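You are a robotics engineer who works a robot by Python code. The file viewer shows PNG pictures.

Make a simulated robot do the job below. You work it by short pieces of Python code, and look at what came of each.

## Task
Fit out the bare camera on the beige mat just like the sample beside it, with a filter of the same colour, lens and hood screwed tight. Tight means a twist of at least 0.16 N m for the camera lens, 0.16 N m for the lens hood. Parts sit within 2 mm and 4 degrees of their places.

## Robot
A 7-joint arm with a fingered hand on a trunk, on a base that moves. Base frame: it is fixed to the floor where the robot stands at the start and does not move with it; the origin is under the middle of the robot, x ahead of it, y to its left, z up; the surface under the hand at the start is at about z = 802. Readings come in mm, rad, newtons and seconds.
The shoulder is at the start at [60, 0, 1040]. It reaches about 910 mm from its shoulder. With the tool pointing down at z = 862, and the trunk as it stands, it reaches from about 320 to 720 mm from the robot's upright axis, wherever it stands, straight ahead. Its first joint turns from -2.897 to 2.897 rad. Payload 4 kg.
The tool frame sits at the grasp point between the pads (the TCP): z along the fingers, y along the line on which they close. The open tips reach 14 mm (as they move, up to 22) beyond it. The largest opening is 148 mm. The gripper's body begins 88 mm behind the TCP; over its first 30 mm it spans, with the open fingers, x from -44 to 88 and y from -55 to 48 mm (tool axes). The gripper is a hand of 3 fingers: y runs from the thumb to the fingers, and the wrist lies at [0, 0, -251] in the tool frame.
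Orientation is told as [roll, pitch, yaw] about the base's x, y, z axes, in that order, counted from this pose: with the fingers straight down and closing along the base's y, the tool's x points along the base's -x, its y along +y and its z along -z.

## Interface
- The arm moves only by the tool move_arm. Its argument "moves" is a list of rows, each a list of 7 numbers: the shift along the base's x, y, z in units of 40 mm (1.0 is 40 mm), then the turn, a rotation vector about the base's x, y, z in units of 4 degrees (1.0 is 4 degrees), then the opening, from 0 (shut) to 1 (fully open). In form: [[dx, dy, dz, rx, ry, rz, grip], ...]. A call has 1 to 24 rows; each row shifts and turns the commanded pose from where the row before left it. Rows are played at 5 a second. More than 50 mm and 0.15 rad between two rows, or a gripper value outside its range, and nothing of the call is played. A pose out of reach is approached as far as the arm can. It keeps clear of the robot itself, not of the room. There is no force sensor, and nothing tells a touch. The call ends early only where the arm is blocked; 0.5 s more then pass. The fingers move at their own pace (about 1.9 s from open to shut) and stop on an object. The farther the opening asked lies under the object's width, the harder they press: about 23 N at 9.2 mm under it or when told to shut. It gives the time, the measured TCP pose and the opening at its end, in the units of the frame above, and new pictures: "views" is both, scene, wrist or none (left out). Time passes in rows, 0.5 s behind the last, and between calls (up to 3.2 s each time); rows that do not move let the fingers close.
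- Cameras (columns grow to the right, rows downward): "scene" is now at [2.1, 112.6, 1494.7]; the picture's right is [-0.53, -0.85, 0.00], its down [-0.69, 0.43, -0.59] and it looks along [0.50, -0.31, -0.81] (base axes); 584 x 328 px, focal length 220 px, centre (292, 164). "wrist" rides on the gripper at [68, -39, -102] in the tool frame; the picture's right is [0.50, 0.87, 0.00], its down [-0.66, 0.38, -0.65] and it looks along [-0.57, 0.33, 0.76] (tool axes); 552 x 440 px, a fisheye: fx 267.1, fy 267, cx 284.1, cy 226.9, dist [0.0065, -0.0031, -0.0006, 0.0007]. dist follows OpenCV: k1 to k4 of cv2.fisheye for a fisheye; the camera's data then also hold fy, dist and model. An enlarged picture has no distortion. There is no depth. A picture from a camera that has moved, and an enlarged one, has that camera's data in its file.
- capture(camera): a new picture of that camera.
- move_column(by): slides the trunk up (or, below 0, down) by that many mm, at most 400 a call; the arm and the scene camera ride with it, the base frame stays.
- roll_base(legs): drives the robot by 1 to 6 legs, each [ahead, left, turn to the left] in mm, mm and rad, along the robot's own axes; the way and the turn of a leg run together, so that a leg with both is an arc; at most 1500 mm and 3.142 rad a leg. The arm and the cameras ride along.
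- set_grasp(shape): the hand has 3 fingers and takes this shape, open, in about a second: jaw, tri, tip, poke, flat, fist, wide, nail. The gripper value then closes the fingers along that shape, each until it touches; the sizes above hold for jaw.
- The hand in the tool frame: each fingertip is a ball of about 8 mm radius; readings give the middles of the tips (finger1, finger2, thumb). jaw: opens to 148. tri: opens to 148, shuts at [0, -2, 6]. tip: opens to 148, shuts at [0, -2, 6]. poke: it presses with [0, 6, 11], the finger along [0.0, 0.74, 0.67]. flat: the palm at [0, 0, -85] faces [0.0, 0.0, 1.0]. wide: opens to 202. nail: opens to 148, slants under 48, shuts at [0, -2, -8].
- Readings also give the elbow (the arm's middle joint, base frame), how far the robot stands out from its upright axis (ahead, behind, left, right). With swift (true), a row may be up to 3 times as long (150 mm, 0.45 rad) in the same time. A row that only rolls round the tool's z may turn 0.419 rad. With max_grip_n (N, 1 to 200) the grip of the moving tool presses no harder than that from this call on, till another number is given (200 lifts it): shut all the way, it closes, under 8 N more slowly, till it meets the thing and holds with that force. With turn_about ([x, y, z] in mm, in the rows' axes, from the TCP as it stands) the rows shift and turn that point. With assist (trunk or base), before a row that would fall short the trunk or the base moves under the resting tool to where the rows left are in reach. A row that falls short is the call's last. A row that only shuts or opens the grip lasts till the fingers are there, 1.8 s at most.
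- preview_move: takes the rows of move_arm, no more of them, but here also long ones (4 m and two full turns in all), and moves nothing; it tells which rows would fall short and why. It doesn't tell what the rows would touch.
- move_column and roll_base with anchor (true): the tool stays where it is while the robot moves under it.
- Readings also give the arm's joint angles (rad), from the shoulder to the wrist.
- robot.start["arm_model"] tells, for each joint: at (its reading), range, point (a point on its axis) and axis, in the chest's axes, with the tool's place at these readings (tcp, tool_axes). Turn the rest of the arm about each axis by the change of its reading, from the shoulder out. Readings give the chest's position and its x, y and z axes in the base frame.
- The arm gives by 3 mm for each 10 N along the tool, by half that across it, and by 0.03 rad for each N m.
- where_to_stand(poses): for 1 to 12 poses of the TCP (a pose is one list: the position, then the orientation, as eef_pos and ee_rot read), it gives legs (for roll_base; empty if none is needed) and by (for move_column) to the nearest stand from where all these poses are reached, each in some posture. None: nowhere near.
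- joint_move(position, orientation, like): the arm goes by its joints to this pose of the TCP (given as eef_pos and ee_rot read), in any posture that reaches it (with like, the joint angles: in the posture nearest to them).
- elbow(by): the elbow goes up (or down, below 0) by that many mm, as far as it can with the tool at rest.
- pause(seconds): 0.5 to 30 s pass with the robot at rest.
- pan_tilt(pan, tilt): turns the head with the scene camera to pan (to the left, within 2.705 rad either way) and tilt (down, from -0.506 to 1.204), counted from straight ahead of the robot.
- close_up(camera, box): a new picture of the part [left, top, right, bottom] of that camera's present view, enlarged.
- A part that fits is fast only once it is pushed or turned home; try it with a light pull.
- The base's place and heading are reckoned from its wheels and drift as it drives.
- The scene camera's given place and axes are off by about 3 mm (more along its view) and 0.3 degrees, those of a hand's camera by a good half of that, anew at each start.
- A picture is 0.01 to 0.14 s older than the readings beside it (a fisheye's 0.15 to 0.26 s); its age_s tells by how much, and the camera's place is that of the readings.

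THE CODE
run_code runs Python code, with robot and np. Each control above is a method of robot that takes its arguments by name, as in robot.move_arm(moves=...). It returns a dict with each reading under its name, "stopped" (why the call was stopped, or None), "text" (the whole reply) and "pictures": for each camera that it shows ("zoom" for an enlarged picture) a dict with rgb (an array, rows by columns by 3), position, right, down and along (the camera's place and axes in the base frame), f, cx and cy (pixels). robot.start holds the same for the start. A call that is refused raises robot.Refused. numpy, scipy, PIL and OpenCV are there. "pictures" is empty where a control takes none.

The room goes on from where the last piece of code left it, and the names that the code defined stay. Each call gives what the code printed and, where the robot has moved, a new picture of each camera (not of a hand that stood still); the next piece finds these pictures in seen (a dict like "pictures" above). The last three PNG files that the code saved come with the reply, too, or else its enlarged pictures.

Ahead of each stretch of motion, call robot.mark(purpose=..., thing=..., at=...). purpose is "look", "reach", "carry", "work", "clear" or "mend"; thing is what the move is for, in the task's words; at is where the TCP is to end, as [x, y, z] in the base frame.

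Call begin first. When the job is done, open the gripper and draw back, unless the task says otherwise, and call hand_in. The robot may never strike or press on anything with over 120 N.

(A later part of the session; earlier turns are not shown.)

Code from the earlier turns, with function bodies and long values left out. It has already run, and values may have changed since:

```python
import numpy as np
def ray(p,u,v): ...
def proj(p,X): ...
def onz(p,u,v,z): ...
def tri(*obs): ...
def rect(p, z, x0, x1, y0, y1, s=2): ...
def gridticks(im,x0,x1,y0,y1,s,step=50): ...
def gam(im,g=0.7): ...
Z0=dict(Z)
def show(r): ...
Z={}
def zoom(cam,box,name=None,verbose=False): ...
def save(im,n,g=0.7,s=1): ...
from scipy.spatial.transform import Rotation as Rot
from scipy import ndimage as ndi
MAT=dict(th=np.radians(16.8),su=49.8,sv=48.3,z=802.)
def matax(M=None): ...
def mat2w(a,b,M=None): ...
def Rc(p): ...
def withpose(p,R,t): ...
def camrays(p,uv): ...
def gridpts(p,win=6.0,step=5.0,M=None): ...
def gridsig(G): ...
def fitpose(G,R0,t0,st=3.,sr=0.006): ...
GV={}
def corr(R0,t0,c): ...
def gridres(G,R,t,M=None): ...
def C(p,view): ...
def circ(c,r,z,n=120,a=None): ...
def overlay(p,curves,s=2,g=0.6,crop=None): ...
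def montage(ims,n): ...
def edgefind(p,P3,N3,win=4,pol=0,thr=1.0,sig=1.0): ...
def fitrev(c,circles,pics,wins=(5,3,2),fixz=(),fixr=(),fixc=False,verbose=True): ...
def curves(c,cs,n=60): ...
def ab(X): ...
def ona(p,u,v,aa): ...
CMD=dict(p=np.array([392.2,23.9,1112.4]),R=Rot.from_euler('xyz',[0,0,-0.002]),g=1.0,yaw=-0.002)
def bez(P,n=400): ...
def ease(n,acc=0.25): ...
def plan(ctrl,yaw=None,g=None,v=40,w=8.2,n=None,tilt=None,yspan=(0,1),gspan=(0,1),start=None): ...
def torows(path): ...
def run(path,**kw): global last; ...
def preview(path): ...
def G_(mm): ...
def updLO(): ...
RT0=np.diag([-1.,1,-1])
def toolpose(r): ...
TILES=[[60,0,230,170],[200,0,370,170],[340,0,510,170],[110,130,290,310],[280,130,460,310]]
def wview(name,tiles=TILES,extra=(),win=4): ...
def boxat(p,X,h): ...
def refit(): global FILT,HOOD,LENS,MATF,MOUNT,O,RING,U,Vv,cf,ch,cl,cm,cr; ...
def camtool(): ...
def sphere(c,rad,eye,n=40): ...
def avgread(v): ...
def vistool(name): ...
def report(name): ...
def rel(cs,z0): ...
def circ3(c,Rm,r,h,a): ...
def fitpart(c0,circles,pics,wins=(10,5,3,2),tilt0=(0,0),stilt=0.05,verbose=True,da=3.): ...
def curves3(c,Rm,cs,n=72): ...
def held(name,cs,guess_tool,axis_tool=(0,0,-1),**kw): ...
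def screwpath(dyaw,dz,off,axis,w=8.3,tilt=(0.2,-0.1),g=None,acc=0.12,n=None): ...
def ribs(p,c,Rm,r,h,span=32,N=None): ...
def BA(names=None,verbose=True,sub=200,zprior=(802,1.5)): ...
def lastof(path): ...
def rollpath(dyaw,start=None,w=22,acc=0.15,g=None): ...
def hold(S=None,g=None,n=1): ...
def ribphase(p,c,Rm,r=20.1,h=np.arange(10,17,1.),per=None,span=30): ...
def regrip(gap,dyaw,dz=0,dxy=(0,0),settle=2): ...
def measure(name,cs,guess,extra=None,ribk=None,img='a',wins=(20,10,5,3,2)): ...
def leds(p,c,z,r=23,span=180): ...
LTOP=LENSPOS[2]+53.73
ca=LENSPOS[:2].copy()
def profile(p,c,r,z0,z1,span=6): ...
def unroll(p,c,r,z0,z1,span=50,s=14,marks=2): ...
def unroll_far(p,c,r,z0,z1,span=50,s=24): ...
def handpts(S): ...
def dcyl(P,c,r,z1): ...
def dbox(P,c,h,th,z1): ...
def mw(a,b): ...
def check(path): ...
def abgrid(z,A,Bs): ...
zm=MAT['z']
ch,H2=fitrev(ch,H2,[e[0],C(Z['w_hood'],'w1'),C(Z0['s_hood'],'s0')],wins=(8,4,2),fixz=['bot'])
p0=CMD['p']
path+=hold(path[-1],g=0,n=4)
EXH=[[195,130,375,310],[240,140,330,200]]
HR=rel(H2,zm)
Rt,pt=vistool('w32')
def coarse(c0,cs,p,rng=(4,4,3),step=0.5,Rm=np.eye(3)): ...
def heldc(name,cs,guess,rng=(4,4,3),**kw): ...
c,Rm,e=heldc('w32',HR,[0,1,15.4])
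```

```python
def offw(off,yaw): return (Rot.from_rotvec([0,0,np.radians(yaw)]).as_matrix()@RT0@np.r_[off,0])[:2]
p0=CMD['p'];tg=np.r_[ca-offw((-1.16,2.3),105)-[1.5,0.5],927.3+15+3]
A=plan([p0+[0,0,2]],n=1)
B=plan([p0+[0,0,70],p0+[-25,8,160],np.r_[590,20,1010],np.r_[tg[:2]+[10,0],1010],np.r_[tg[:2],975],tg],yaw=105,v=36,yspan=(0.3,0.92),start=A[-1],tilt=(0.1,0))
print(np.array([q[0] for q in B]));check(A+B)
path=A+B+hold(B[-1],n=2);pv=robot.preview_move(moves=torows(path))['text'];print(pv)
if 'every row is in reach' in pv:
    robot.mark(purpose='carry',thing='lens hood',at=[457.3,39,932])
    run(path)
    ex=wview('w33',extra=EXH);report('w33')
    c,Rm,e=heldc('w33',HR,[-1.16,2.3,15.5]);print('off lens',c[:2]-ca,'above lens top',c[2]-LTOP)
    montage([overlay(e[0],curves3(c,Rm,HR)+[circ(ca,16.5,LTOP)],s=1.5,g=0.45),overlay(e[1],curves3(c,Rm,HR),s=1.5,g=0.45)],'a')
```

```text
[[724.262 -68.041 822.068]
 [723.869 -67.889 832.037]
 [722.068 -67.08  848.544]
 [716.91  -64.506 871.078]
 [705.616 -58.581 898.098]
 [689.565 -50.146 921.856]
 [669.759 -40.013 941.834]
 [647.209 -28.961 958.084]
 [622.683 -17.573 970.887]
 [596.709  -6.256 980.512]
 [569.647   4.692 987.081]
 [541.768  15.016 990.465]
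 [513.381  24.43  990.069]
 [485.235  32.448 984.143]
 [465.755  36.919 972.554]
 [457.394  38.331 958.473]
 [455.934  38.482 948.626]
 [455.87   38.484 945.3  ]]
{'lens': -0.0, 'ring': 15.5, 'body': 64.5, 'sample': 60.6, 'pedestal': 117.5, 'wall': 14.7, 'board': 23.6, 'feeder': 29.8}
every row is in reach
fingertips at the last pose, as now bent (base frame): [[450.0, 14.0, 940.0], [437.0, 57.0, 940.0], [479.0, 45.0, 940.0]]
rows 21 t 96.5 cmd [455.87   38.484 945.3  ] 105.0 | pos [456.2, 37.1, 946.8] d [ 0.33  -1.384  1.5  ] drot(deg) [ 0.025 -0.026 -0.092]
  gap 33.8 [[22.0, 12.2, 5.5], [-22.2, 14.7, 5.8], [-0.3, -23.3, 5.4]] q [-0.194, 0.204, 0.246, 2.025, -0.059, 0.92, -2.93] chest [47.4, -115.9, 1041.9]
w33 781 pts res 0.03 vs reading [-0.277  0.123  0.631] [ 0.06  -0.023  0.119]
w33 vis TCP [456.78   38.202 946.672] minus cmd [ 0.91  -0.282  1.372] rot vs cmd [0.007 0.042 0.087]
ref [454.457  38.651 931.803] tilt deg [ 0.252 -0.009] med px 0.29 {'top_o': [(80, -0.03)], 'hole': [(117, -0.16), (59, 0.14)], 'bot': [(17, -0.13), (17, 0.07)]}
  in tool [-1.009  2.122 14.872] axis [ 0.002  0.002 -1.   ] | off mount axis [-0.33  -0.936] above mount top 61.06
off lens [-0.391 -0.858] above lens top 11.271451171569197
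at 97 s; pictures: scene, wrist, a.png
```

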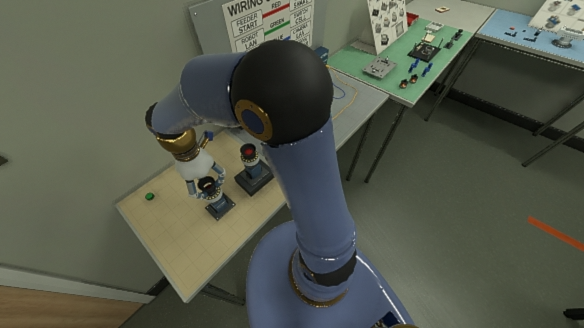

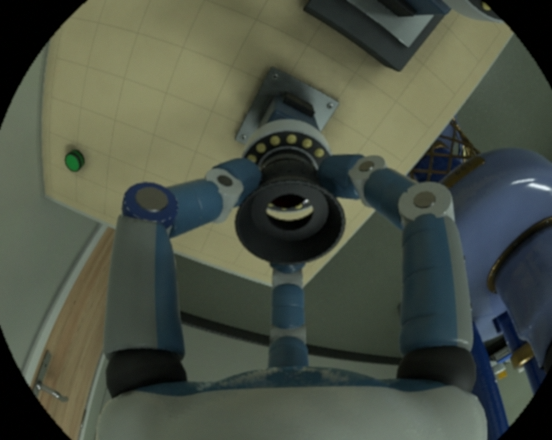

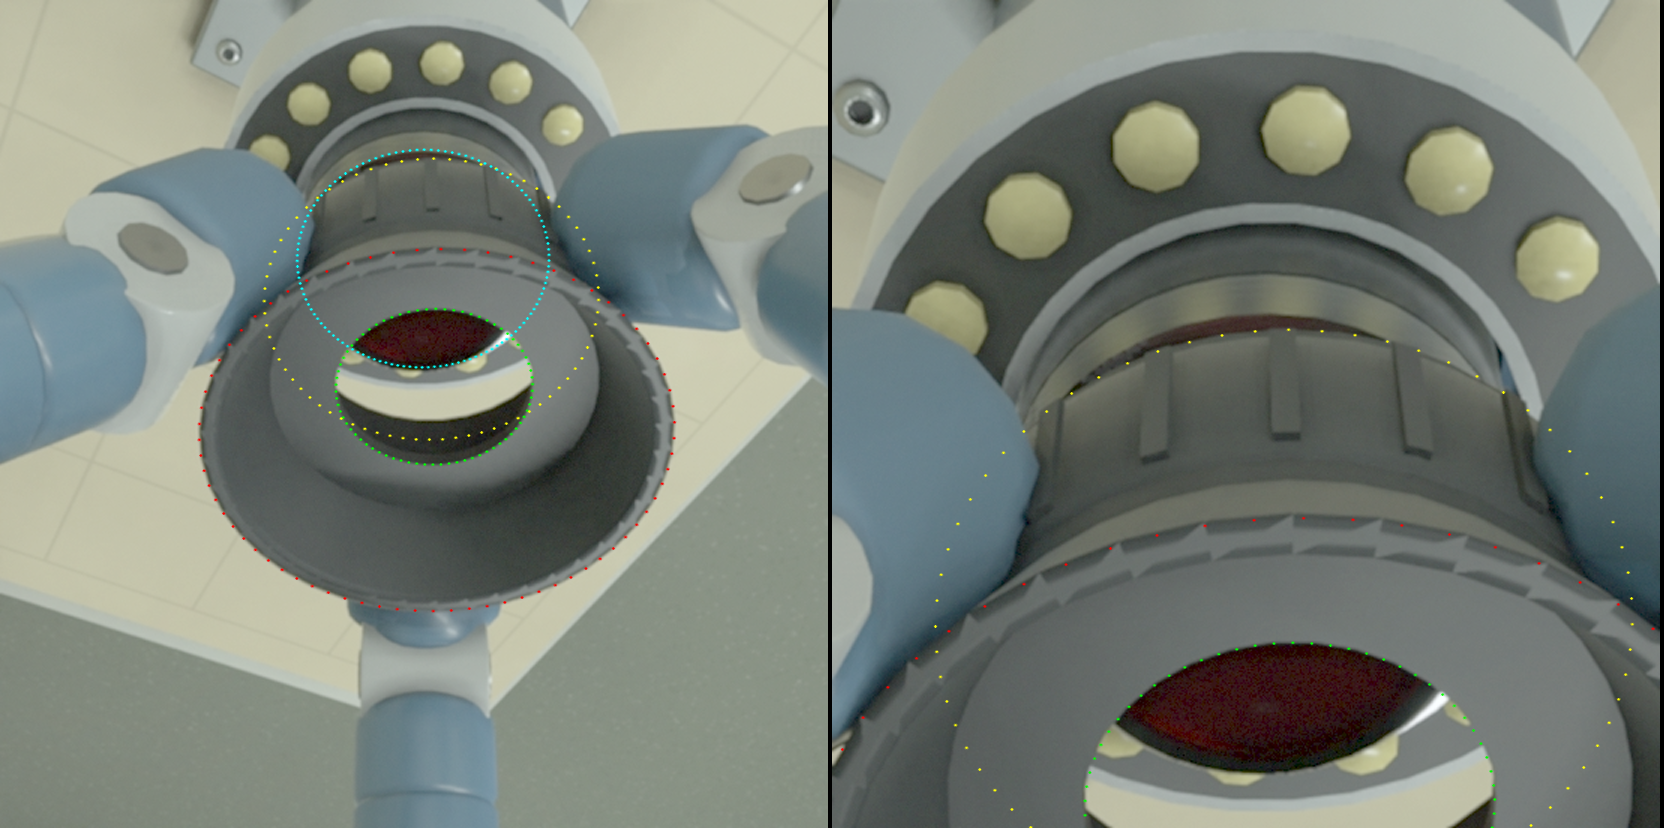

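```python
p0=CMD['p'];d=np.array([0.3,0.85,0])
path=plan([p0+d+[0,0,-1.5],p0+d+[0,0,-4],p0+d+[0,0,-9.6]],n=3,tilt=(0,0));path+=hold(path[-1],n=1);run(path)
ex=wview('w34',extra=EXH);report('w34')
c,Rm,e=heldc('w34',HR,[-1.0,2.1,14.9]);print('off lens',c[:2]-ca,'above lens top',c[2]-LTOP)
montage([overlay(e[0],curves3(c,Rm,HR)+[circ(ca,16.5,LTOP)],s=1.5,g=0.45),overlay(e[1],curves3(c,Rm,HR),s=1.5,g=0.45)],'a')
```

```text
rows 4 t 97.4 cmd [456.17   39.334 935.7  ] 105.0 | pos [456.9, 38.9, 936.5] d [ 0.73  -0.434  0.8  ] drot(deg) [ 0.096  0.085 -0.091]
  gap 33.8 [[22.0, 12.2, 5.5], [-22.2, 14.7, 5.8], [-0.3, -23.3, 5.4]] q [-0.197, 0.223, 0.246, 2.033, -0.066, 0.894, -2.922] chest [47.5, -115.9, 1041.9]
w34 777 pts res 0.03 vs reading [-0.311  0.679  2.409] [-0.027  0.04   0.067]
w34 vis TCP [457.532  39.833 938.801] minus cmd [1.362 0.498 3.101] rot vs cmd [0.118 0.079 0.03 ]
ref [455.144  40.327 923.881] tilt deg [0.33  0.119] med px 0.28 {'top_o': [(80, 0.04)], 'hole': [(119, -0.23), (62, 0.05)], 'bot': [(17, 0.88), (11, 0.28)]}
  in tool [-1.062  2.166 14.924] axis [ 0.004  0.    -1.   ] | off mount axis [0.356 0.74 ] above mount top 53.14
off lens [0.296 0.818] above lens top 3.349461140613812
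at 97 s; pictures: scene, wrist, a.png
```

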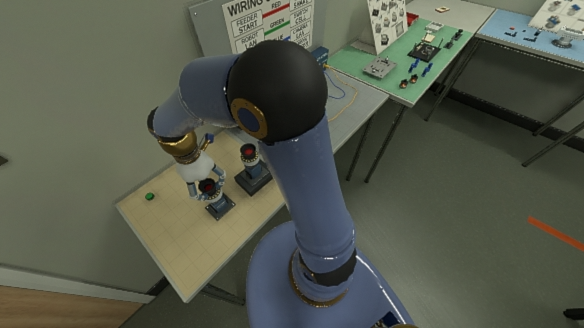

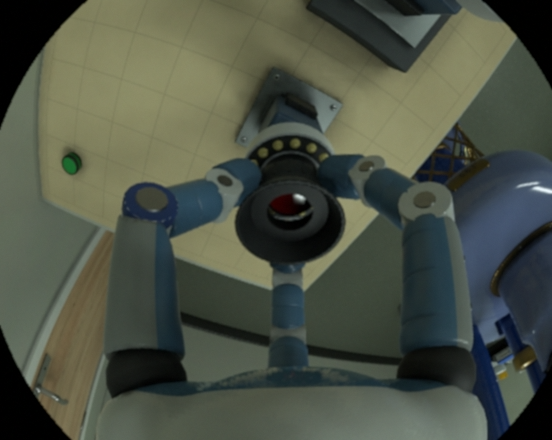

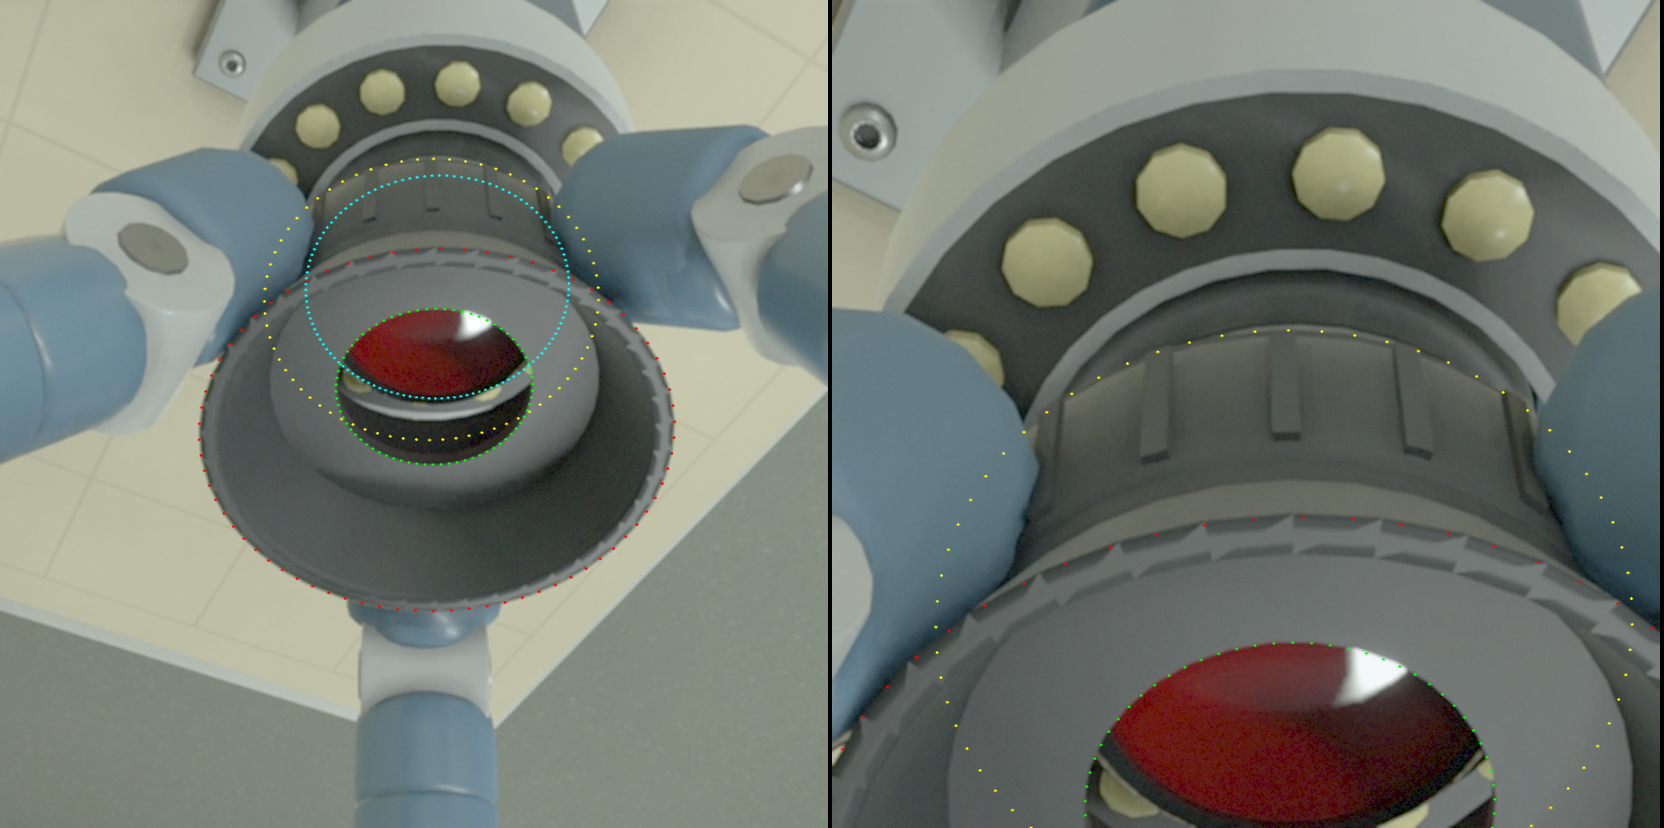

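```python
last=robot.pause(seconds=0.5)
ex=wview('w35',extra=EXH);report('w35')
c,Rm,e=heldc('w35',HR,[-1.0,2.1,14.9]);print('off lens',c[:2]-ca,'above lens top',c[2]-LTOP)
montage([overlay(e[1],curves3(c,Rm,HR),s=1,g=0.45)],'a')
```

```text
w35 764 pts res 0.031 vs reading [-0.28   0.667 -0.011] [-0.041  0.055  0.058]
w35 vis TCP [457.524  39.832 936.654] minus cmd [1.355 0.498 0.954] rot vs cmd [0.125 0.044 0.032]
ref [455.026  40.469 921.603] tilt deg [0.57  0.237] med px 0.27 {'top_o': [(80, 0.12)], 'hole': [(120, -0.3), (61, 0.05)], 'bot': [(17, -0.34), (5, 0.79)]}
  in tool [-1.228  2.246 15.054] axis [ 0.008 -0.001 -1.   ] | off mount axis [0.238 0.882] above mount top 50.86
off lens [0.178 0.959] above lens top 1.0714251038958764
at 98 s; pictures: scene, wrist, a.png
```

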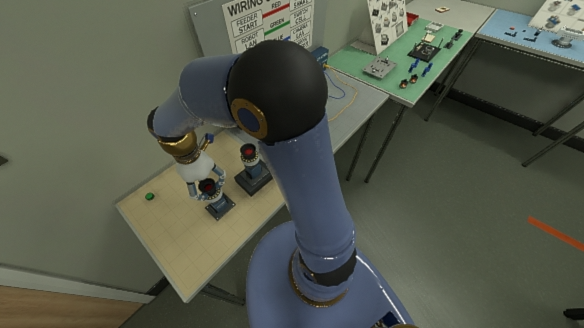

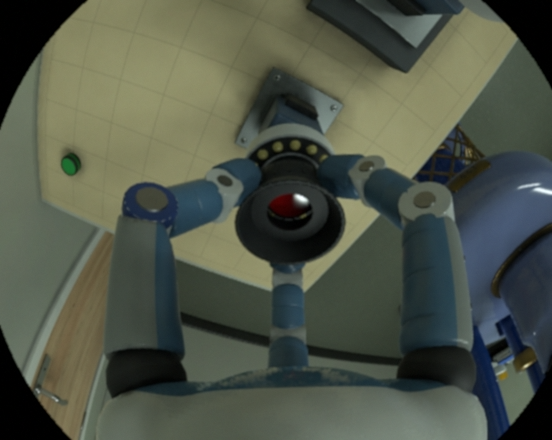

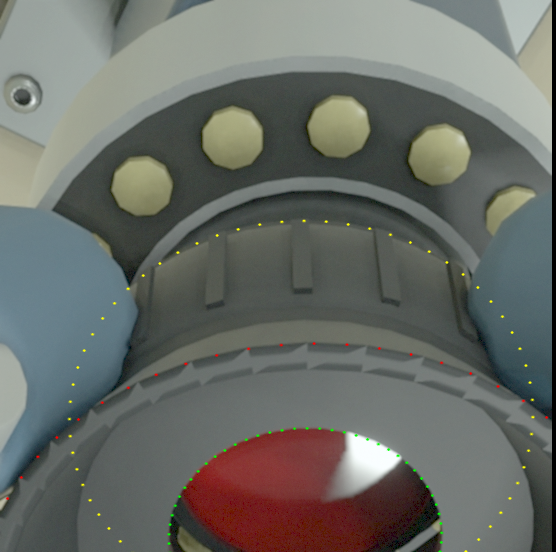

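```python
p0=CMD['p'];d=np.array([-0.25,-0.75,0])
path=[(p0+d+[0,0,z],CMD['R'],0.0,CMD['yaw']) for z in (0,-1,-2.5,-4,-5.2)];run(path)
last=robot.pause(seconds=0.5)
ex=wview('w36',extra=EXH);report('w36')
HR2={k:HR[k] for k in ('top_o','hole')}
c,Rm,e=heldc('w36',HR2,[-1.0,2.1,14.9],stilt=0.01);print('off lens',c[:2]-ca,'above lens top',c[2]-LTOP)
montage([overlay(e[0],curves3(c,Rm,HR),s=1.5,g=0.45),overlay(e[1],curves3(c,Rm,HR),s=1.5,g=0.45)],'a')
```

```text
rows 5 t 99.2 cmd [455.92   38.584 930.5  ] 105.0 | pos [456.9, 38.2, 932.0] d [ 0.98  -0.384  1.5  ] drot(deg) [ 0.125 -0.026 -0.206]
  gap 33.8 [[22.0, 12.2, 5.5], [-22.2, 14.7, 5.8], [-0.3, -23.3, 5.4]] q [-0.197, 0.229, 0.246, 2.04, -0.068, 0.88, -2.92] chest [47.4, -116.0, 1041.9]
w36 762 pts res 0.03 vs reading [-0.99  -0.204 -1.3  ] [ 0.029 -0.015  0.157]
w36 vis TCP [457.267  39.455 932.633] minus cmd [1.347 0.871 2.133] rot vs cmd [0.122 0.016 0.033]
ref [454.843  40.064 917.607] tilt deg [0.396 0.029] med px 0.26 {'top_o': [(80, 0.07)], 'hole': [(117, -0.22), (60, 0.08)]}
  in tool [-1.185  2.187 15.028] axis [ 0.005  0.001 -1.   ] | off mount axis [0.056 0.477] above mount top 46.87
off lens [-0.005  0.555] above lens top -2.924620745223592
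at 100 s; pictures: scene, wrist, a.png
```

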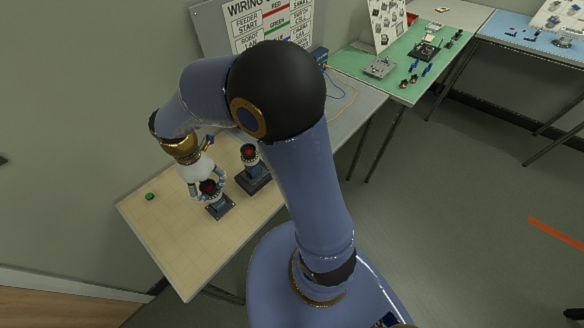

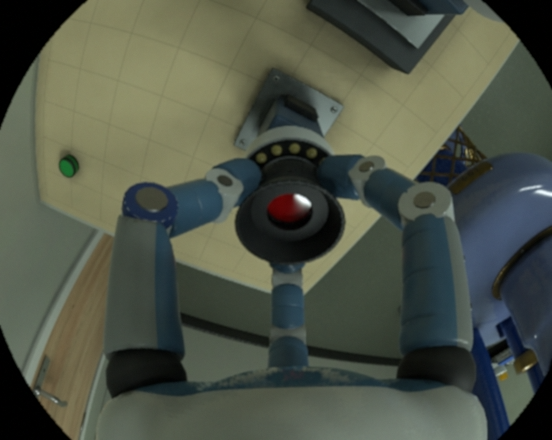

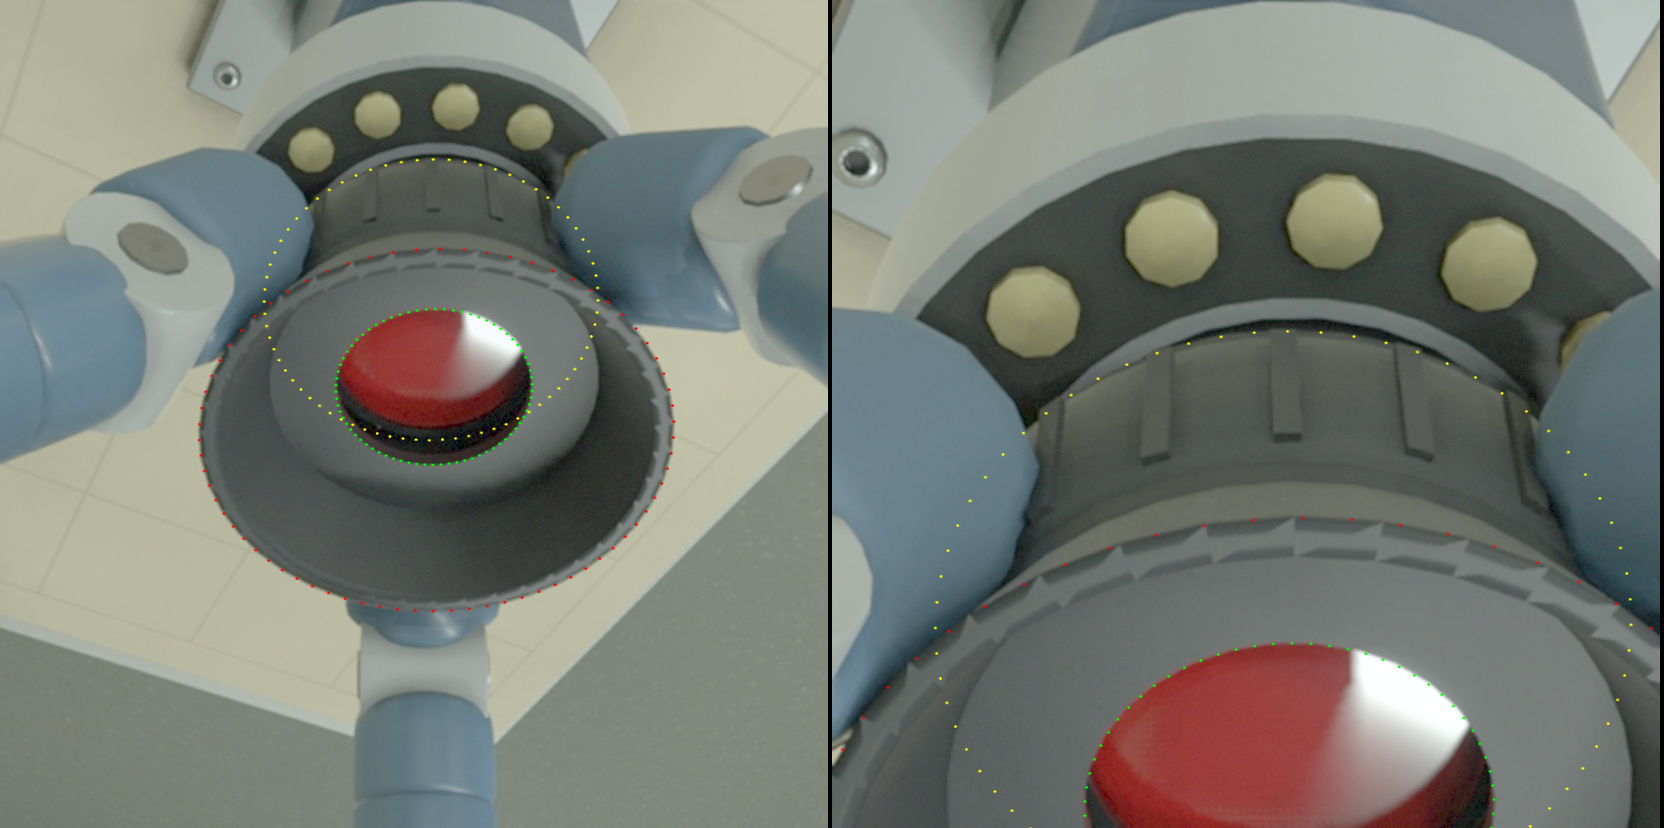

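```python
p0=CMD['p'];d=np.array([0,-0.3,0])
path=[(p0+d+[0,0,z],CMD['R'],0.0,CMD['yaw']) for z in (-1,-2,-2.8)];run(path)
last=robot.pause(seconds=0.5)
ex=wview('w37',extra=EXH);report('w37')
c,Rm,e=heldc('w37',HR2,[-1.0,2.1,14.9],stilt=0.01);print('off lens',c[:2]-ca,'above lens top',c[2]-LTOP)
montage([overlay(e[0],curves3(c,Rm,HR),s=1.5,g=0.45),overlay(e[1],curves3(c,Rm,HR),s=1.5,g=0.45)],'a')
```

```text
rows 3 t 100.6 cmd [455.92   38.284 927.7  ] 105.0 | pos [455.5, 39.6, 931.5] d [-0.42   1.316  3.8  ] drot(deg) [ 0.125 -0.026 -0.206]
  gap 33.8 [[22.0, 12.2, 5.5], [-22.2, 14.7, 5.8], [-0.3, -23.3, 5.4]] q [-0.197, 0.232, 0.246, 2.044, -0.072, 0.873, -2.918] chest [47.2, -116.1, 1042.0]
w37 763 pts res 0.029 vs reading [-0.851  1.213  0.511] [0.058 0.015 0.116]
w37 vis TCP [457.438  39.187 930.778] minus cmd [1.518 0.903 3.078] rot vs cmd [ 0.121 -0.05   0.015]
ref [454.957  39.67  916.265] tilt deg [ 0.155 -0.054] med px 0.28 {'top_o': [(80, 0.07)], 'hole': [(118, -0.23), (60, 0.09)]}
  in tool [-1.082  2.292 14.512] axis [ 0.001  0.    -1.   ] | off mount axis [0.169 0.083] above mount top 45.52
off lens [0.109 0.16 ] above lens top -4.266430388415301
at 101 s; pictures: scene, wrist, a.png
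```

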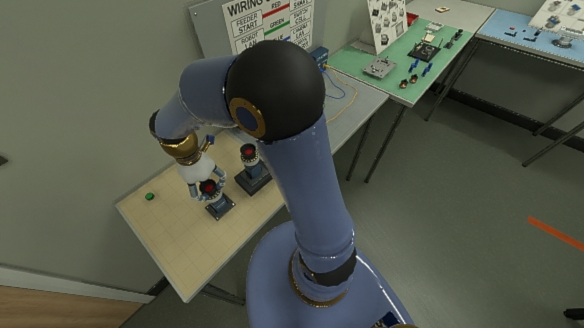

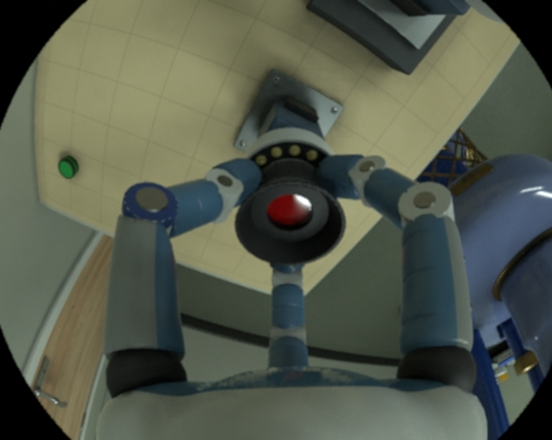

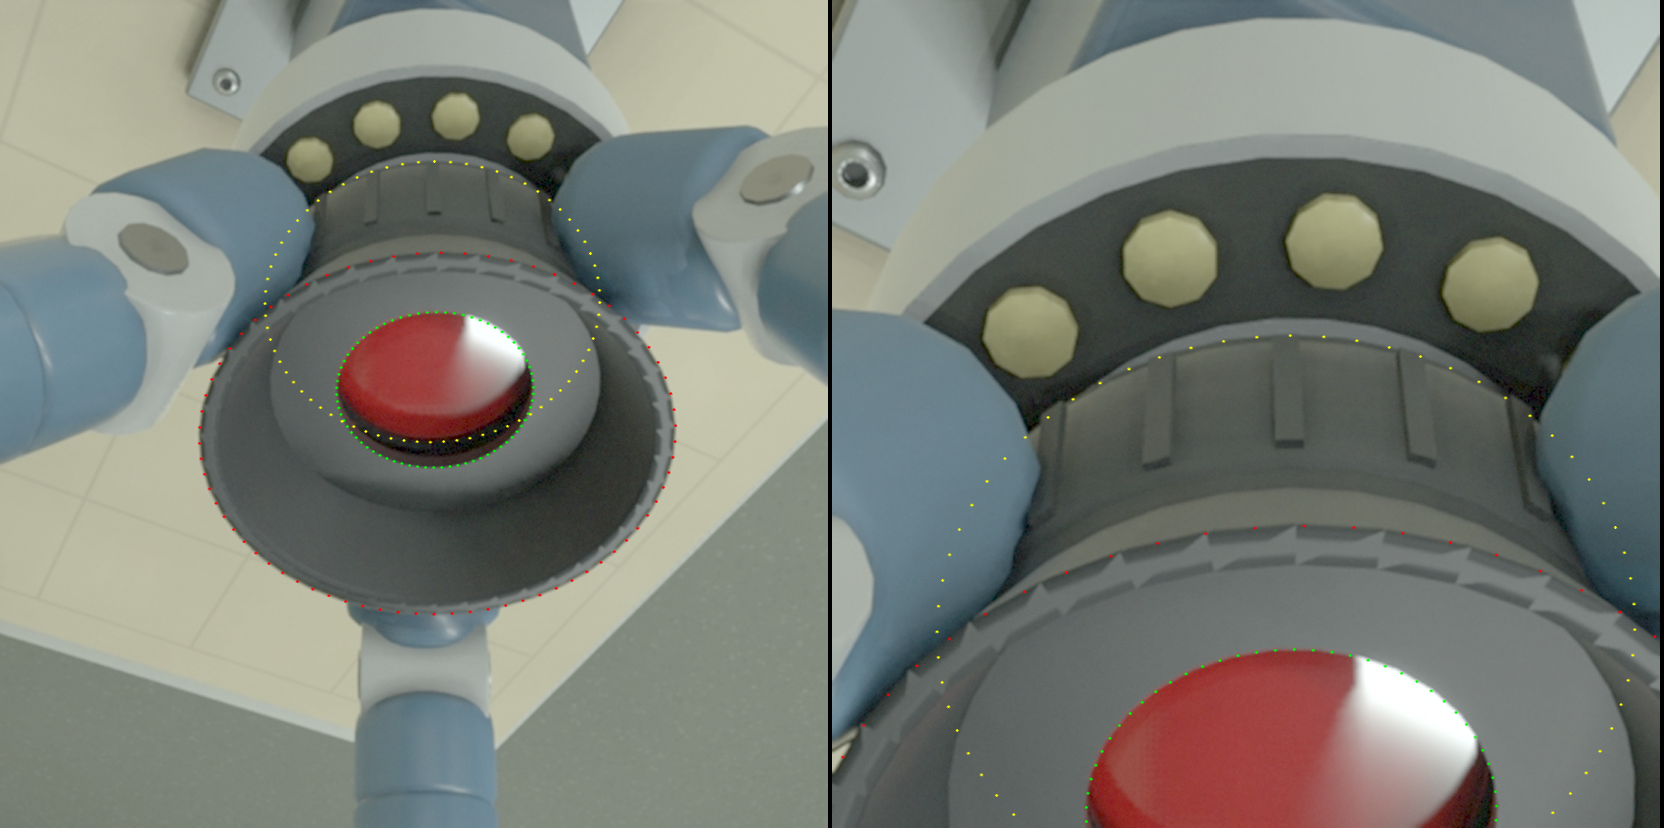

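```python
HK=dict(r=20.9,h=np.arange(3,9,1.),per=21)
def hmeasure(name,guess,img='a'):
    wview(name,extra=EXH);report(name)
    c,Rm,e=heldc(name,HR2,guess,stilt=0.01)
    Rt,pt=vistool(name);yv=np.degrees(Rot.from_matrix(Rt@RT0.T).as_euler('xyz')[2])
    ph,N=ribphase(e[-1],c,Rm,**HK);print('  depth',round(LTOP-c[2],2),'rib phase world',round(ph,2),'in hand',round((ph-yv)%(360/N),2),'of',round(360/N,2))
    if img: montage([overlay(e[0],curves3(c,Rm,HR2),s=1.5,g=0.45),overlay(e[1],[],s=1.5,g=0.45)],img)
    return c,Rm,e
print(ribphase(e[-1],c,Rm,**HK))
AX=ca-[1.5,0.6]
path=screwpath(-350,-0.6,(-1.05,2.2),AX,tilt=(0,0),acc=0.06);print(len(path),path[0][0],path[-1][0]);check(path)
robot.mark(purpose='work',thing='lens hood',at=[float(x) for x in np.round(path[-1][0]+[1.5,0.6,3],1)])
run(path)
c,Rm,e=hmeasure('w38',[-1.05,2.2,14.6])
```

```text
(np.float64(7.862115947092995), 21)
45 [455.872  38.257 927.697] [455.785  38.888 927.1  ]
{'lens': -18.2, 'ring': -2.7, 'body': 46.3, 'sample': 49.4, 'pedestal': 99.8, 'wall': 190.3, 'board': 265.9, 'feeder': 272.4}
rows 45 t 110.9 cmd [455.785  38.888 927.1  ] -245.0 | pos [456.1, 38.6, 930.4] d [ 0.315 -0.288  3.3  ] drot(deg) [0.232 0.045 0.05 ]
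  gap 34.1 [[22.4, 11.3, 5.7], [-24.7, 13.4, 6.2], [-0.7, -23.4, 5.2]] q [-1.038, 0.284, -0.71, 2.044, 0.243, 0.892, 2.901] chest [48.0, -116.0, 1039.1]
w38 802 pts res 0.029 vs reading [-0.336  1.436 -0.571] [0.119 0.019 0.451]
w38 vis TCP [457.39   39.458 929.992] minus cmd [1.605 0.571 2.892] rot vs cmd [ 0.267 -0.037  0.524]
ref [455.021  39.615 915.642] tilt deg [ 0.053 -0.03 ] med px 0.25 {'top_o': [(80, -0.04)], 'hole': [(115, -0.11), (59, 0.15)]}
  in tool [-1.106  2.107 14.348] axis [-0.003 -0.002 -1.   ] | off mount axis [0.234 0.028] above mount top 44.9
  depth 4.89 rib phase world 1.58 in hand 6.05 of 17.14
at 111 s; pictures: scene, wrist, a.png
```

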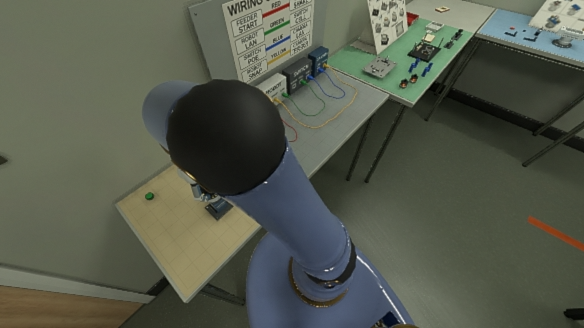

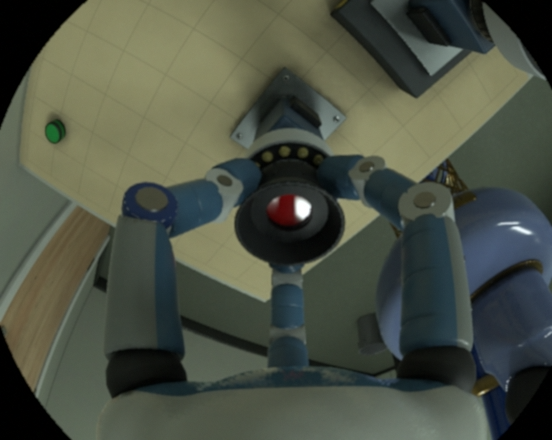

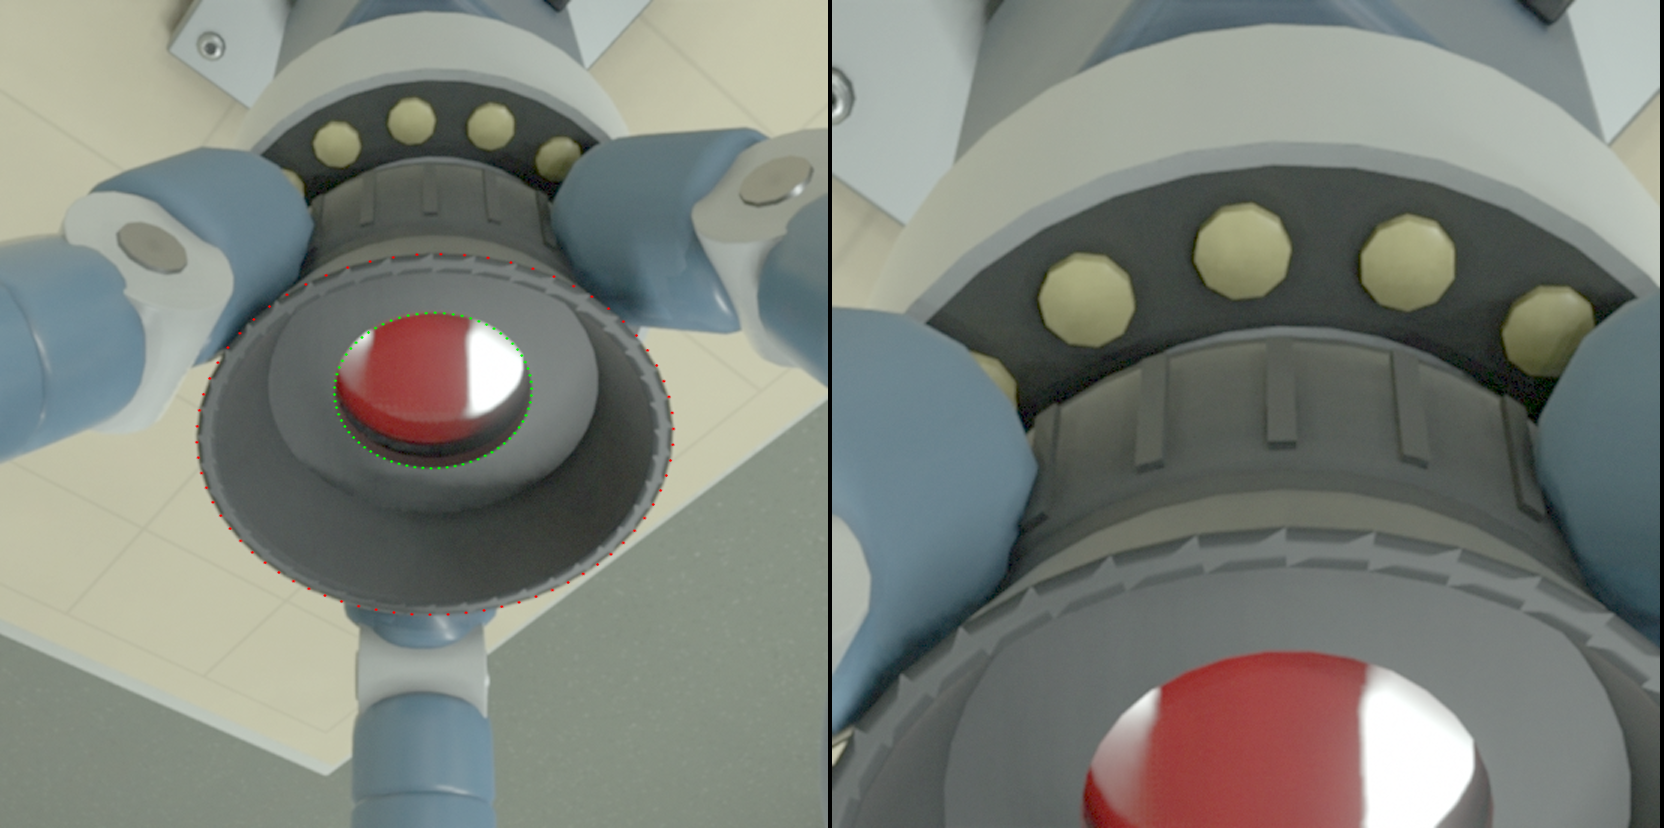

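```python
def regrip(gap,dyaw,to=None,settle=3):
    path=hold(g=G_(gap))
    if to is not None:
        path+=plan([to],yaw=np.degrees(CMD['yaw'])+7,n=1,start=path[-1]);dyaw-=7
    path+=rollpath(dyaw,start=path[-1],w=23,acc=0.1)
    return path+hold(path[-1],g=0,n=settle)
robot.mark(purpose='work',thing='lens hood',at=[454.9,39.6,930])
path=regrip(54,347,to=np.r_[AX,928.4]);print(len(path));run(path)
c,Rm,e=hmeasure('w39',[0,0,14.6],img='b')
path=rollpath(-347,w=17.2,acc=0.1);print(len(path));run(path)
c,Rm,e=hmeasure('w40',[0,0,15])
```

```text
22
rows 22 t 117.5 cmd [453.348  38.91  928.4  ] 102.0 | pos [453.3, 39.0, 928.7] d [-0.048  0.09   0.3  ] drot(deg) [-0.228  0.244  0.043]
  gap 34.6 [[22.4, 11.3, 5.7], [-22.2, 12.4, 5.8], [0.5, -26.6, 6.7]] q [-0.236, 0.227, 0.209, 2.049, -0.063, 0.874, -2.869] chest [48.3, -115.8, 1039.1]
w39 759 pts res 0.029 vs reading [-1.1    0.312 -0.515] [-0.058 -0.003  0.07 ]
w39 vis TCP [454.93   39.712 929.451] minus cmd [1.583 0.802 1.051] rot vs cmd [-0.137  0.111  0.053]
ref [454.941  39.627 915.576] tilt deg [ 0.083 -0.044] med px 0.27 {'top_o': [(80, 0.03)], 'hole': [(118, -0.2), (65, 0.16)]}
  in tool [ 0.059 -0.026 13.875] axis [ 0.003  0.003 -1.   ] | off mount axis [0.154 0.039] above mount top 44.84
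  depth 4.96 rib phase world 16.53 in hand 0.19 of 17.14
23
rows 23 t 122.5 cmd [453.348  38.91  928.4  ] -245.0 | pos [453.3, 38.6, 928.3] d [-0.048 -0.31  -0.1  ] drot(deg) [ 0.076 -0.028 -0.294]
  gap 34.2 [[22.4, 11.3, 5.7], [-22.4, 11.6, 6.6], [0.5, -26.6, 6.7]] q [-1.035, 0.278, -0.702, 2.053, 0.234, 0.887, 2.916] chest [48.3, -115.8, 1039.1]
w40 793 pts res 0.03 vs reading [1.41  3.413 0.594] [-0.108  0.157  2.263]
w40 vis TCP [455.111  39.715 928.921] minus cmd [1.763 0.805 0.521] rot vs cmd [-0.064  0.153  1.797]
ref [455.026  39.573 914.962] tilt deg [-0.117 -0.004] med px 0.26 {'top_o': [(80, -0.04)], 'hole': [(116, -0.11), (64, 0.2)]}
  in tool [ 0.09   0.099 13.959] axis [-0.002  0.002 -1.   ] | off mount axis [ 0.239 -0.014] above mount top 44.22
  depth 5.57 rib phase world 13.12 in hand 16.32 of 17.14
at 122 s; pictures: scene, wrist, b.png, a.png
```

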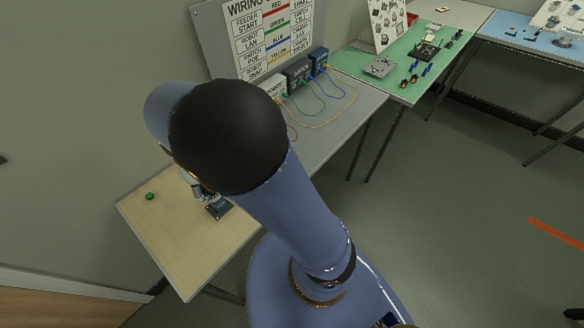

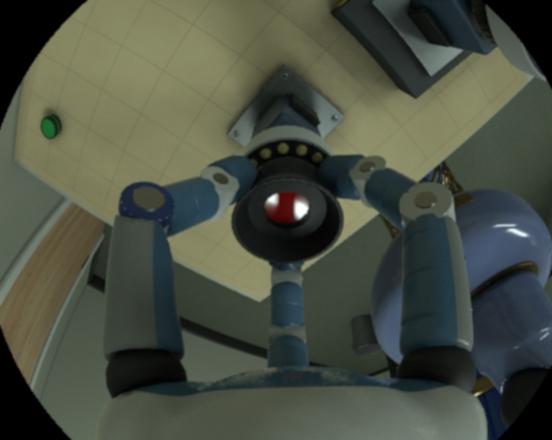

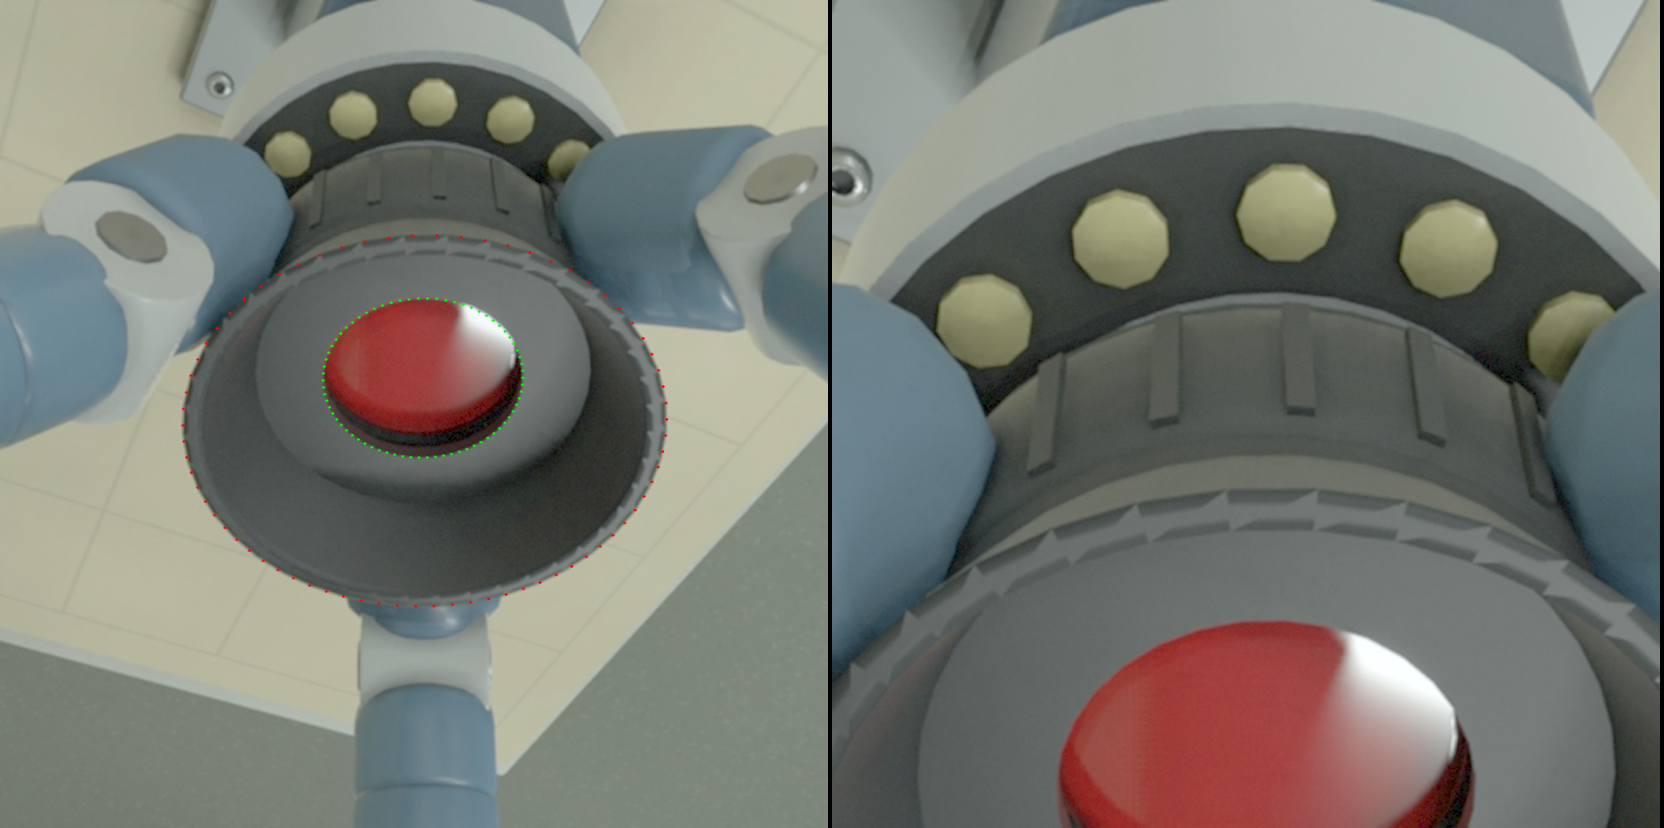

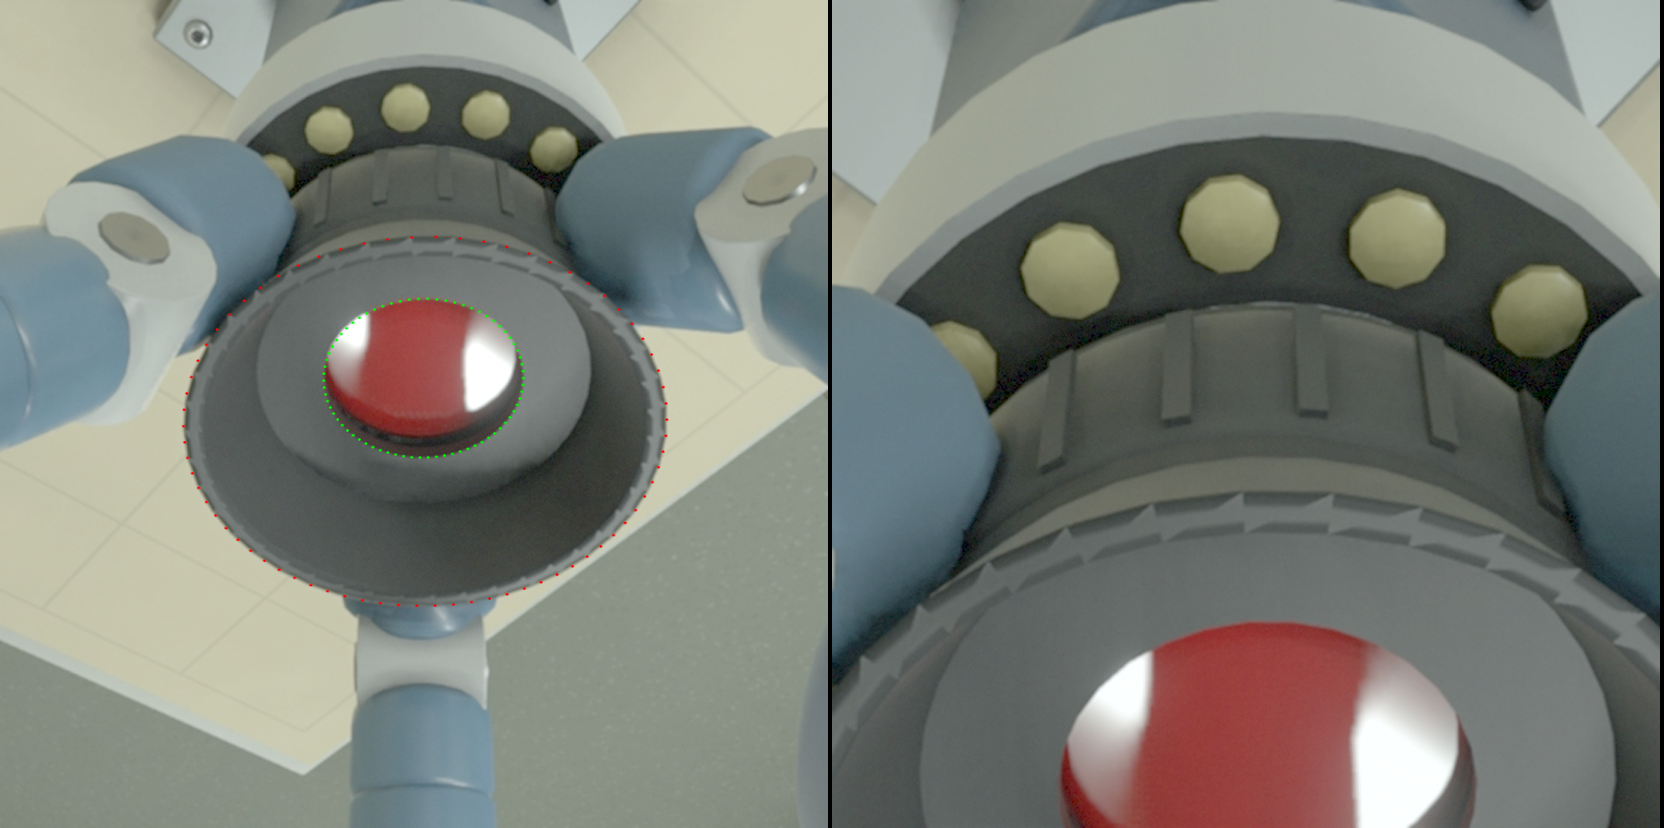

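```python
path=regrip(54,347);run(path)
c,Rm,e=hmeasure('w41',[0,0,14.4],img=None)
path=rollpath(-347,w=17.2,acc=0.1);run(path)
c,Rm,e=hmeasure('w42',[0,0,14.6])
print(leds(e[0],ca,911,span=35))
```

```text
rows 21 t 128.8 cmd [453.348  38.91  928.4  ] 102.0 | pos [453.5, 38.9, 928.4] d [ 0.152 -0.01   0.   ] drot(deg) [-0.003  0.292 -0.3  ]
  gap 36.8 [[22.4, 12.5, 5.4], [-22.5, 12.9, 6.0], [0.5, -26.6, 6.7]] q [-0.216, 0.23, 0.229, 2.047, -0.065, 0.876, -2.864] chest [48.2, -115.9, 1039.4]
w41 767 pts res 0.029 vs reading [-0.561  1.919 -0.088] [ 0.051 -0.02   0.047]
w41 vis TCP [455.184  39.625 929.097] minus cmd [1.837 0.715 0.697] rot vs cmd [-0.046  0.256 -0.216]
ref [454.958  39.649 914.849] tilt deg [ 0.094 -0.061] med px 0.29 {'top_o': [(80, 0.07)], 'hole': [(119, -0.18), (65, 0.16)]}
  in tool [-0.068  0.152 14.248] axis [ 0.001  0.006 -1.   ] | off mount axis [0.171 0.062] above mount top 44.11
  depth 5.68 rib phase world 10.27 in hand 11.34 of 17.14
rows 23 t 134.4 cmd [453.348  38.91  928.4  ] -245.0 | pos [453.7, 39.0, 928.4] d [0.352 0.09  0.   ] drot(deg) [0.058 0.28  0.279]
  gap 35.0 [[20.7, 12.4, 6.4], [-21.6, 12.5, 6.2], [-0.8, -24.9, 5.6]] q [-1.044, 0.283, -0.712, 2.047, 0.239, 0.895, 2.902] chest [47.6, -117.1, 1040.3]
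w42 785 pts res 0.031 vs reading [-0.609  0.283 -0.154] [ 0.117 -0.094  0.004]
w42 vis TCP [455.302  39.689 928.827] minus cmd [1.955 0.78  0.427] rot vs cmd [0.106 0.181 0.28 ]
ref [455.016  39.564 914.24 ] tilt deg [-0.103 -0.027] med px 0.27 {'top_o': [(80, -0.04)], 'hole': [(114, -0.07), (63, 0.21)]}
  in tool [ 0.034  0.282 14.588] axis [-0.005  0.002 -1.   ] | off mount axis [ 0.228 -0.023] above mount top 43.5
  depth 6.29 rib phase world 8.09 in hand 12.81 of 17.14
(16, np.float64(16.29))
at 134 s; pictures: scene, wrist, a.png
```

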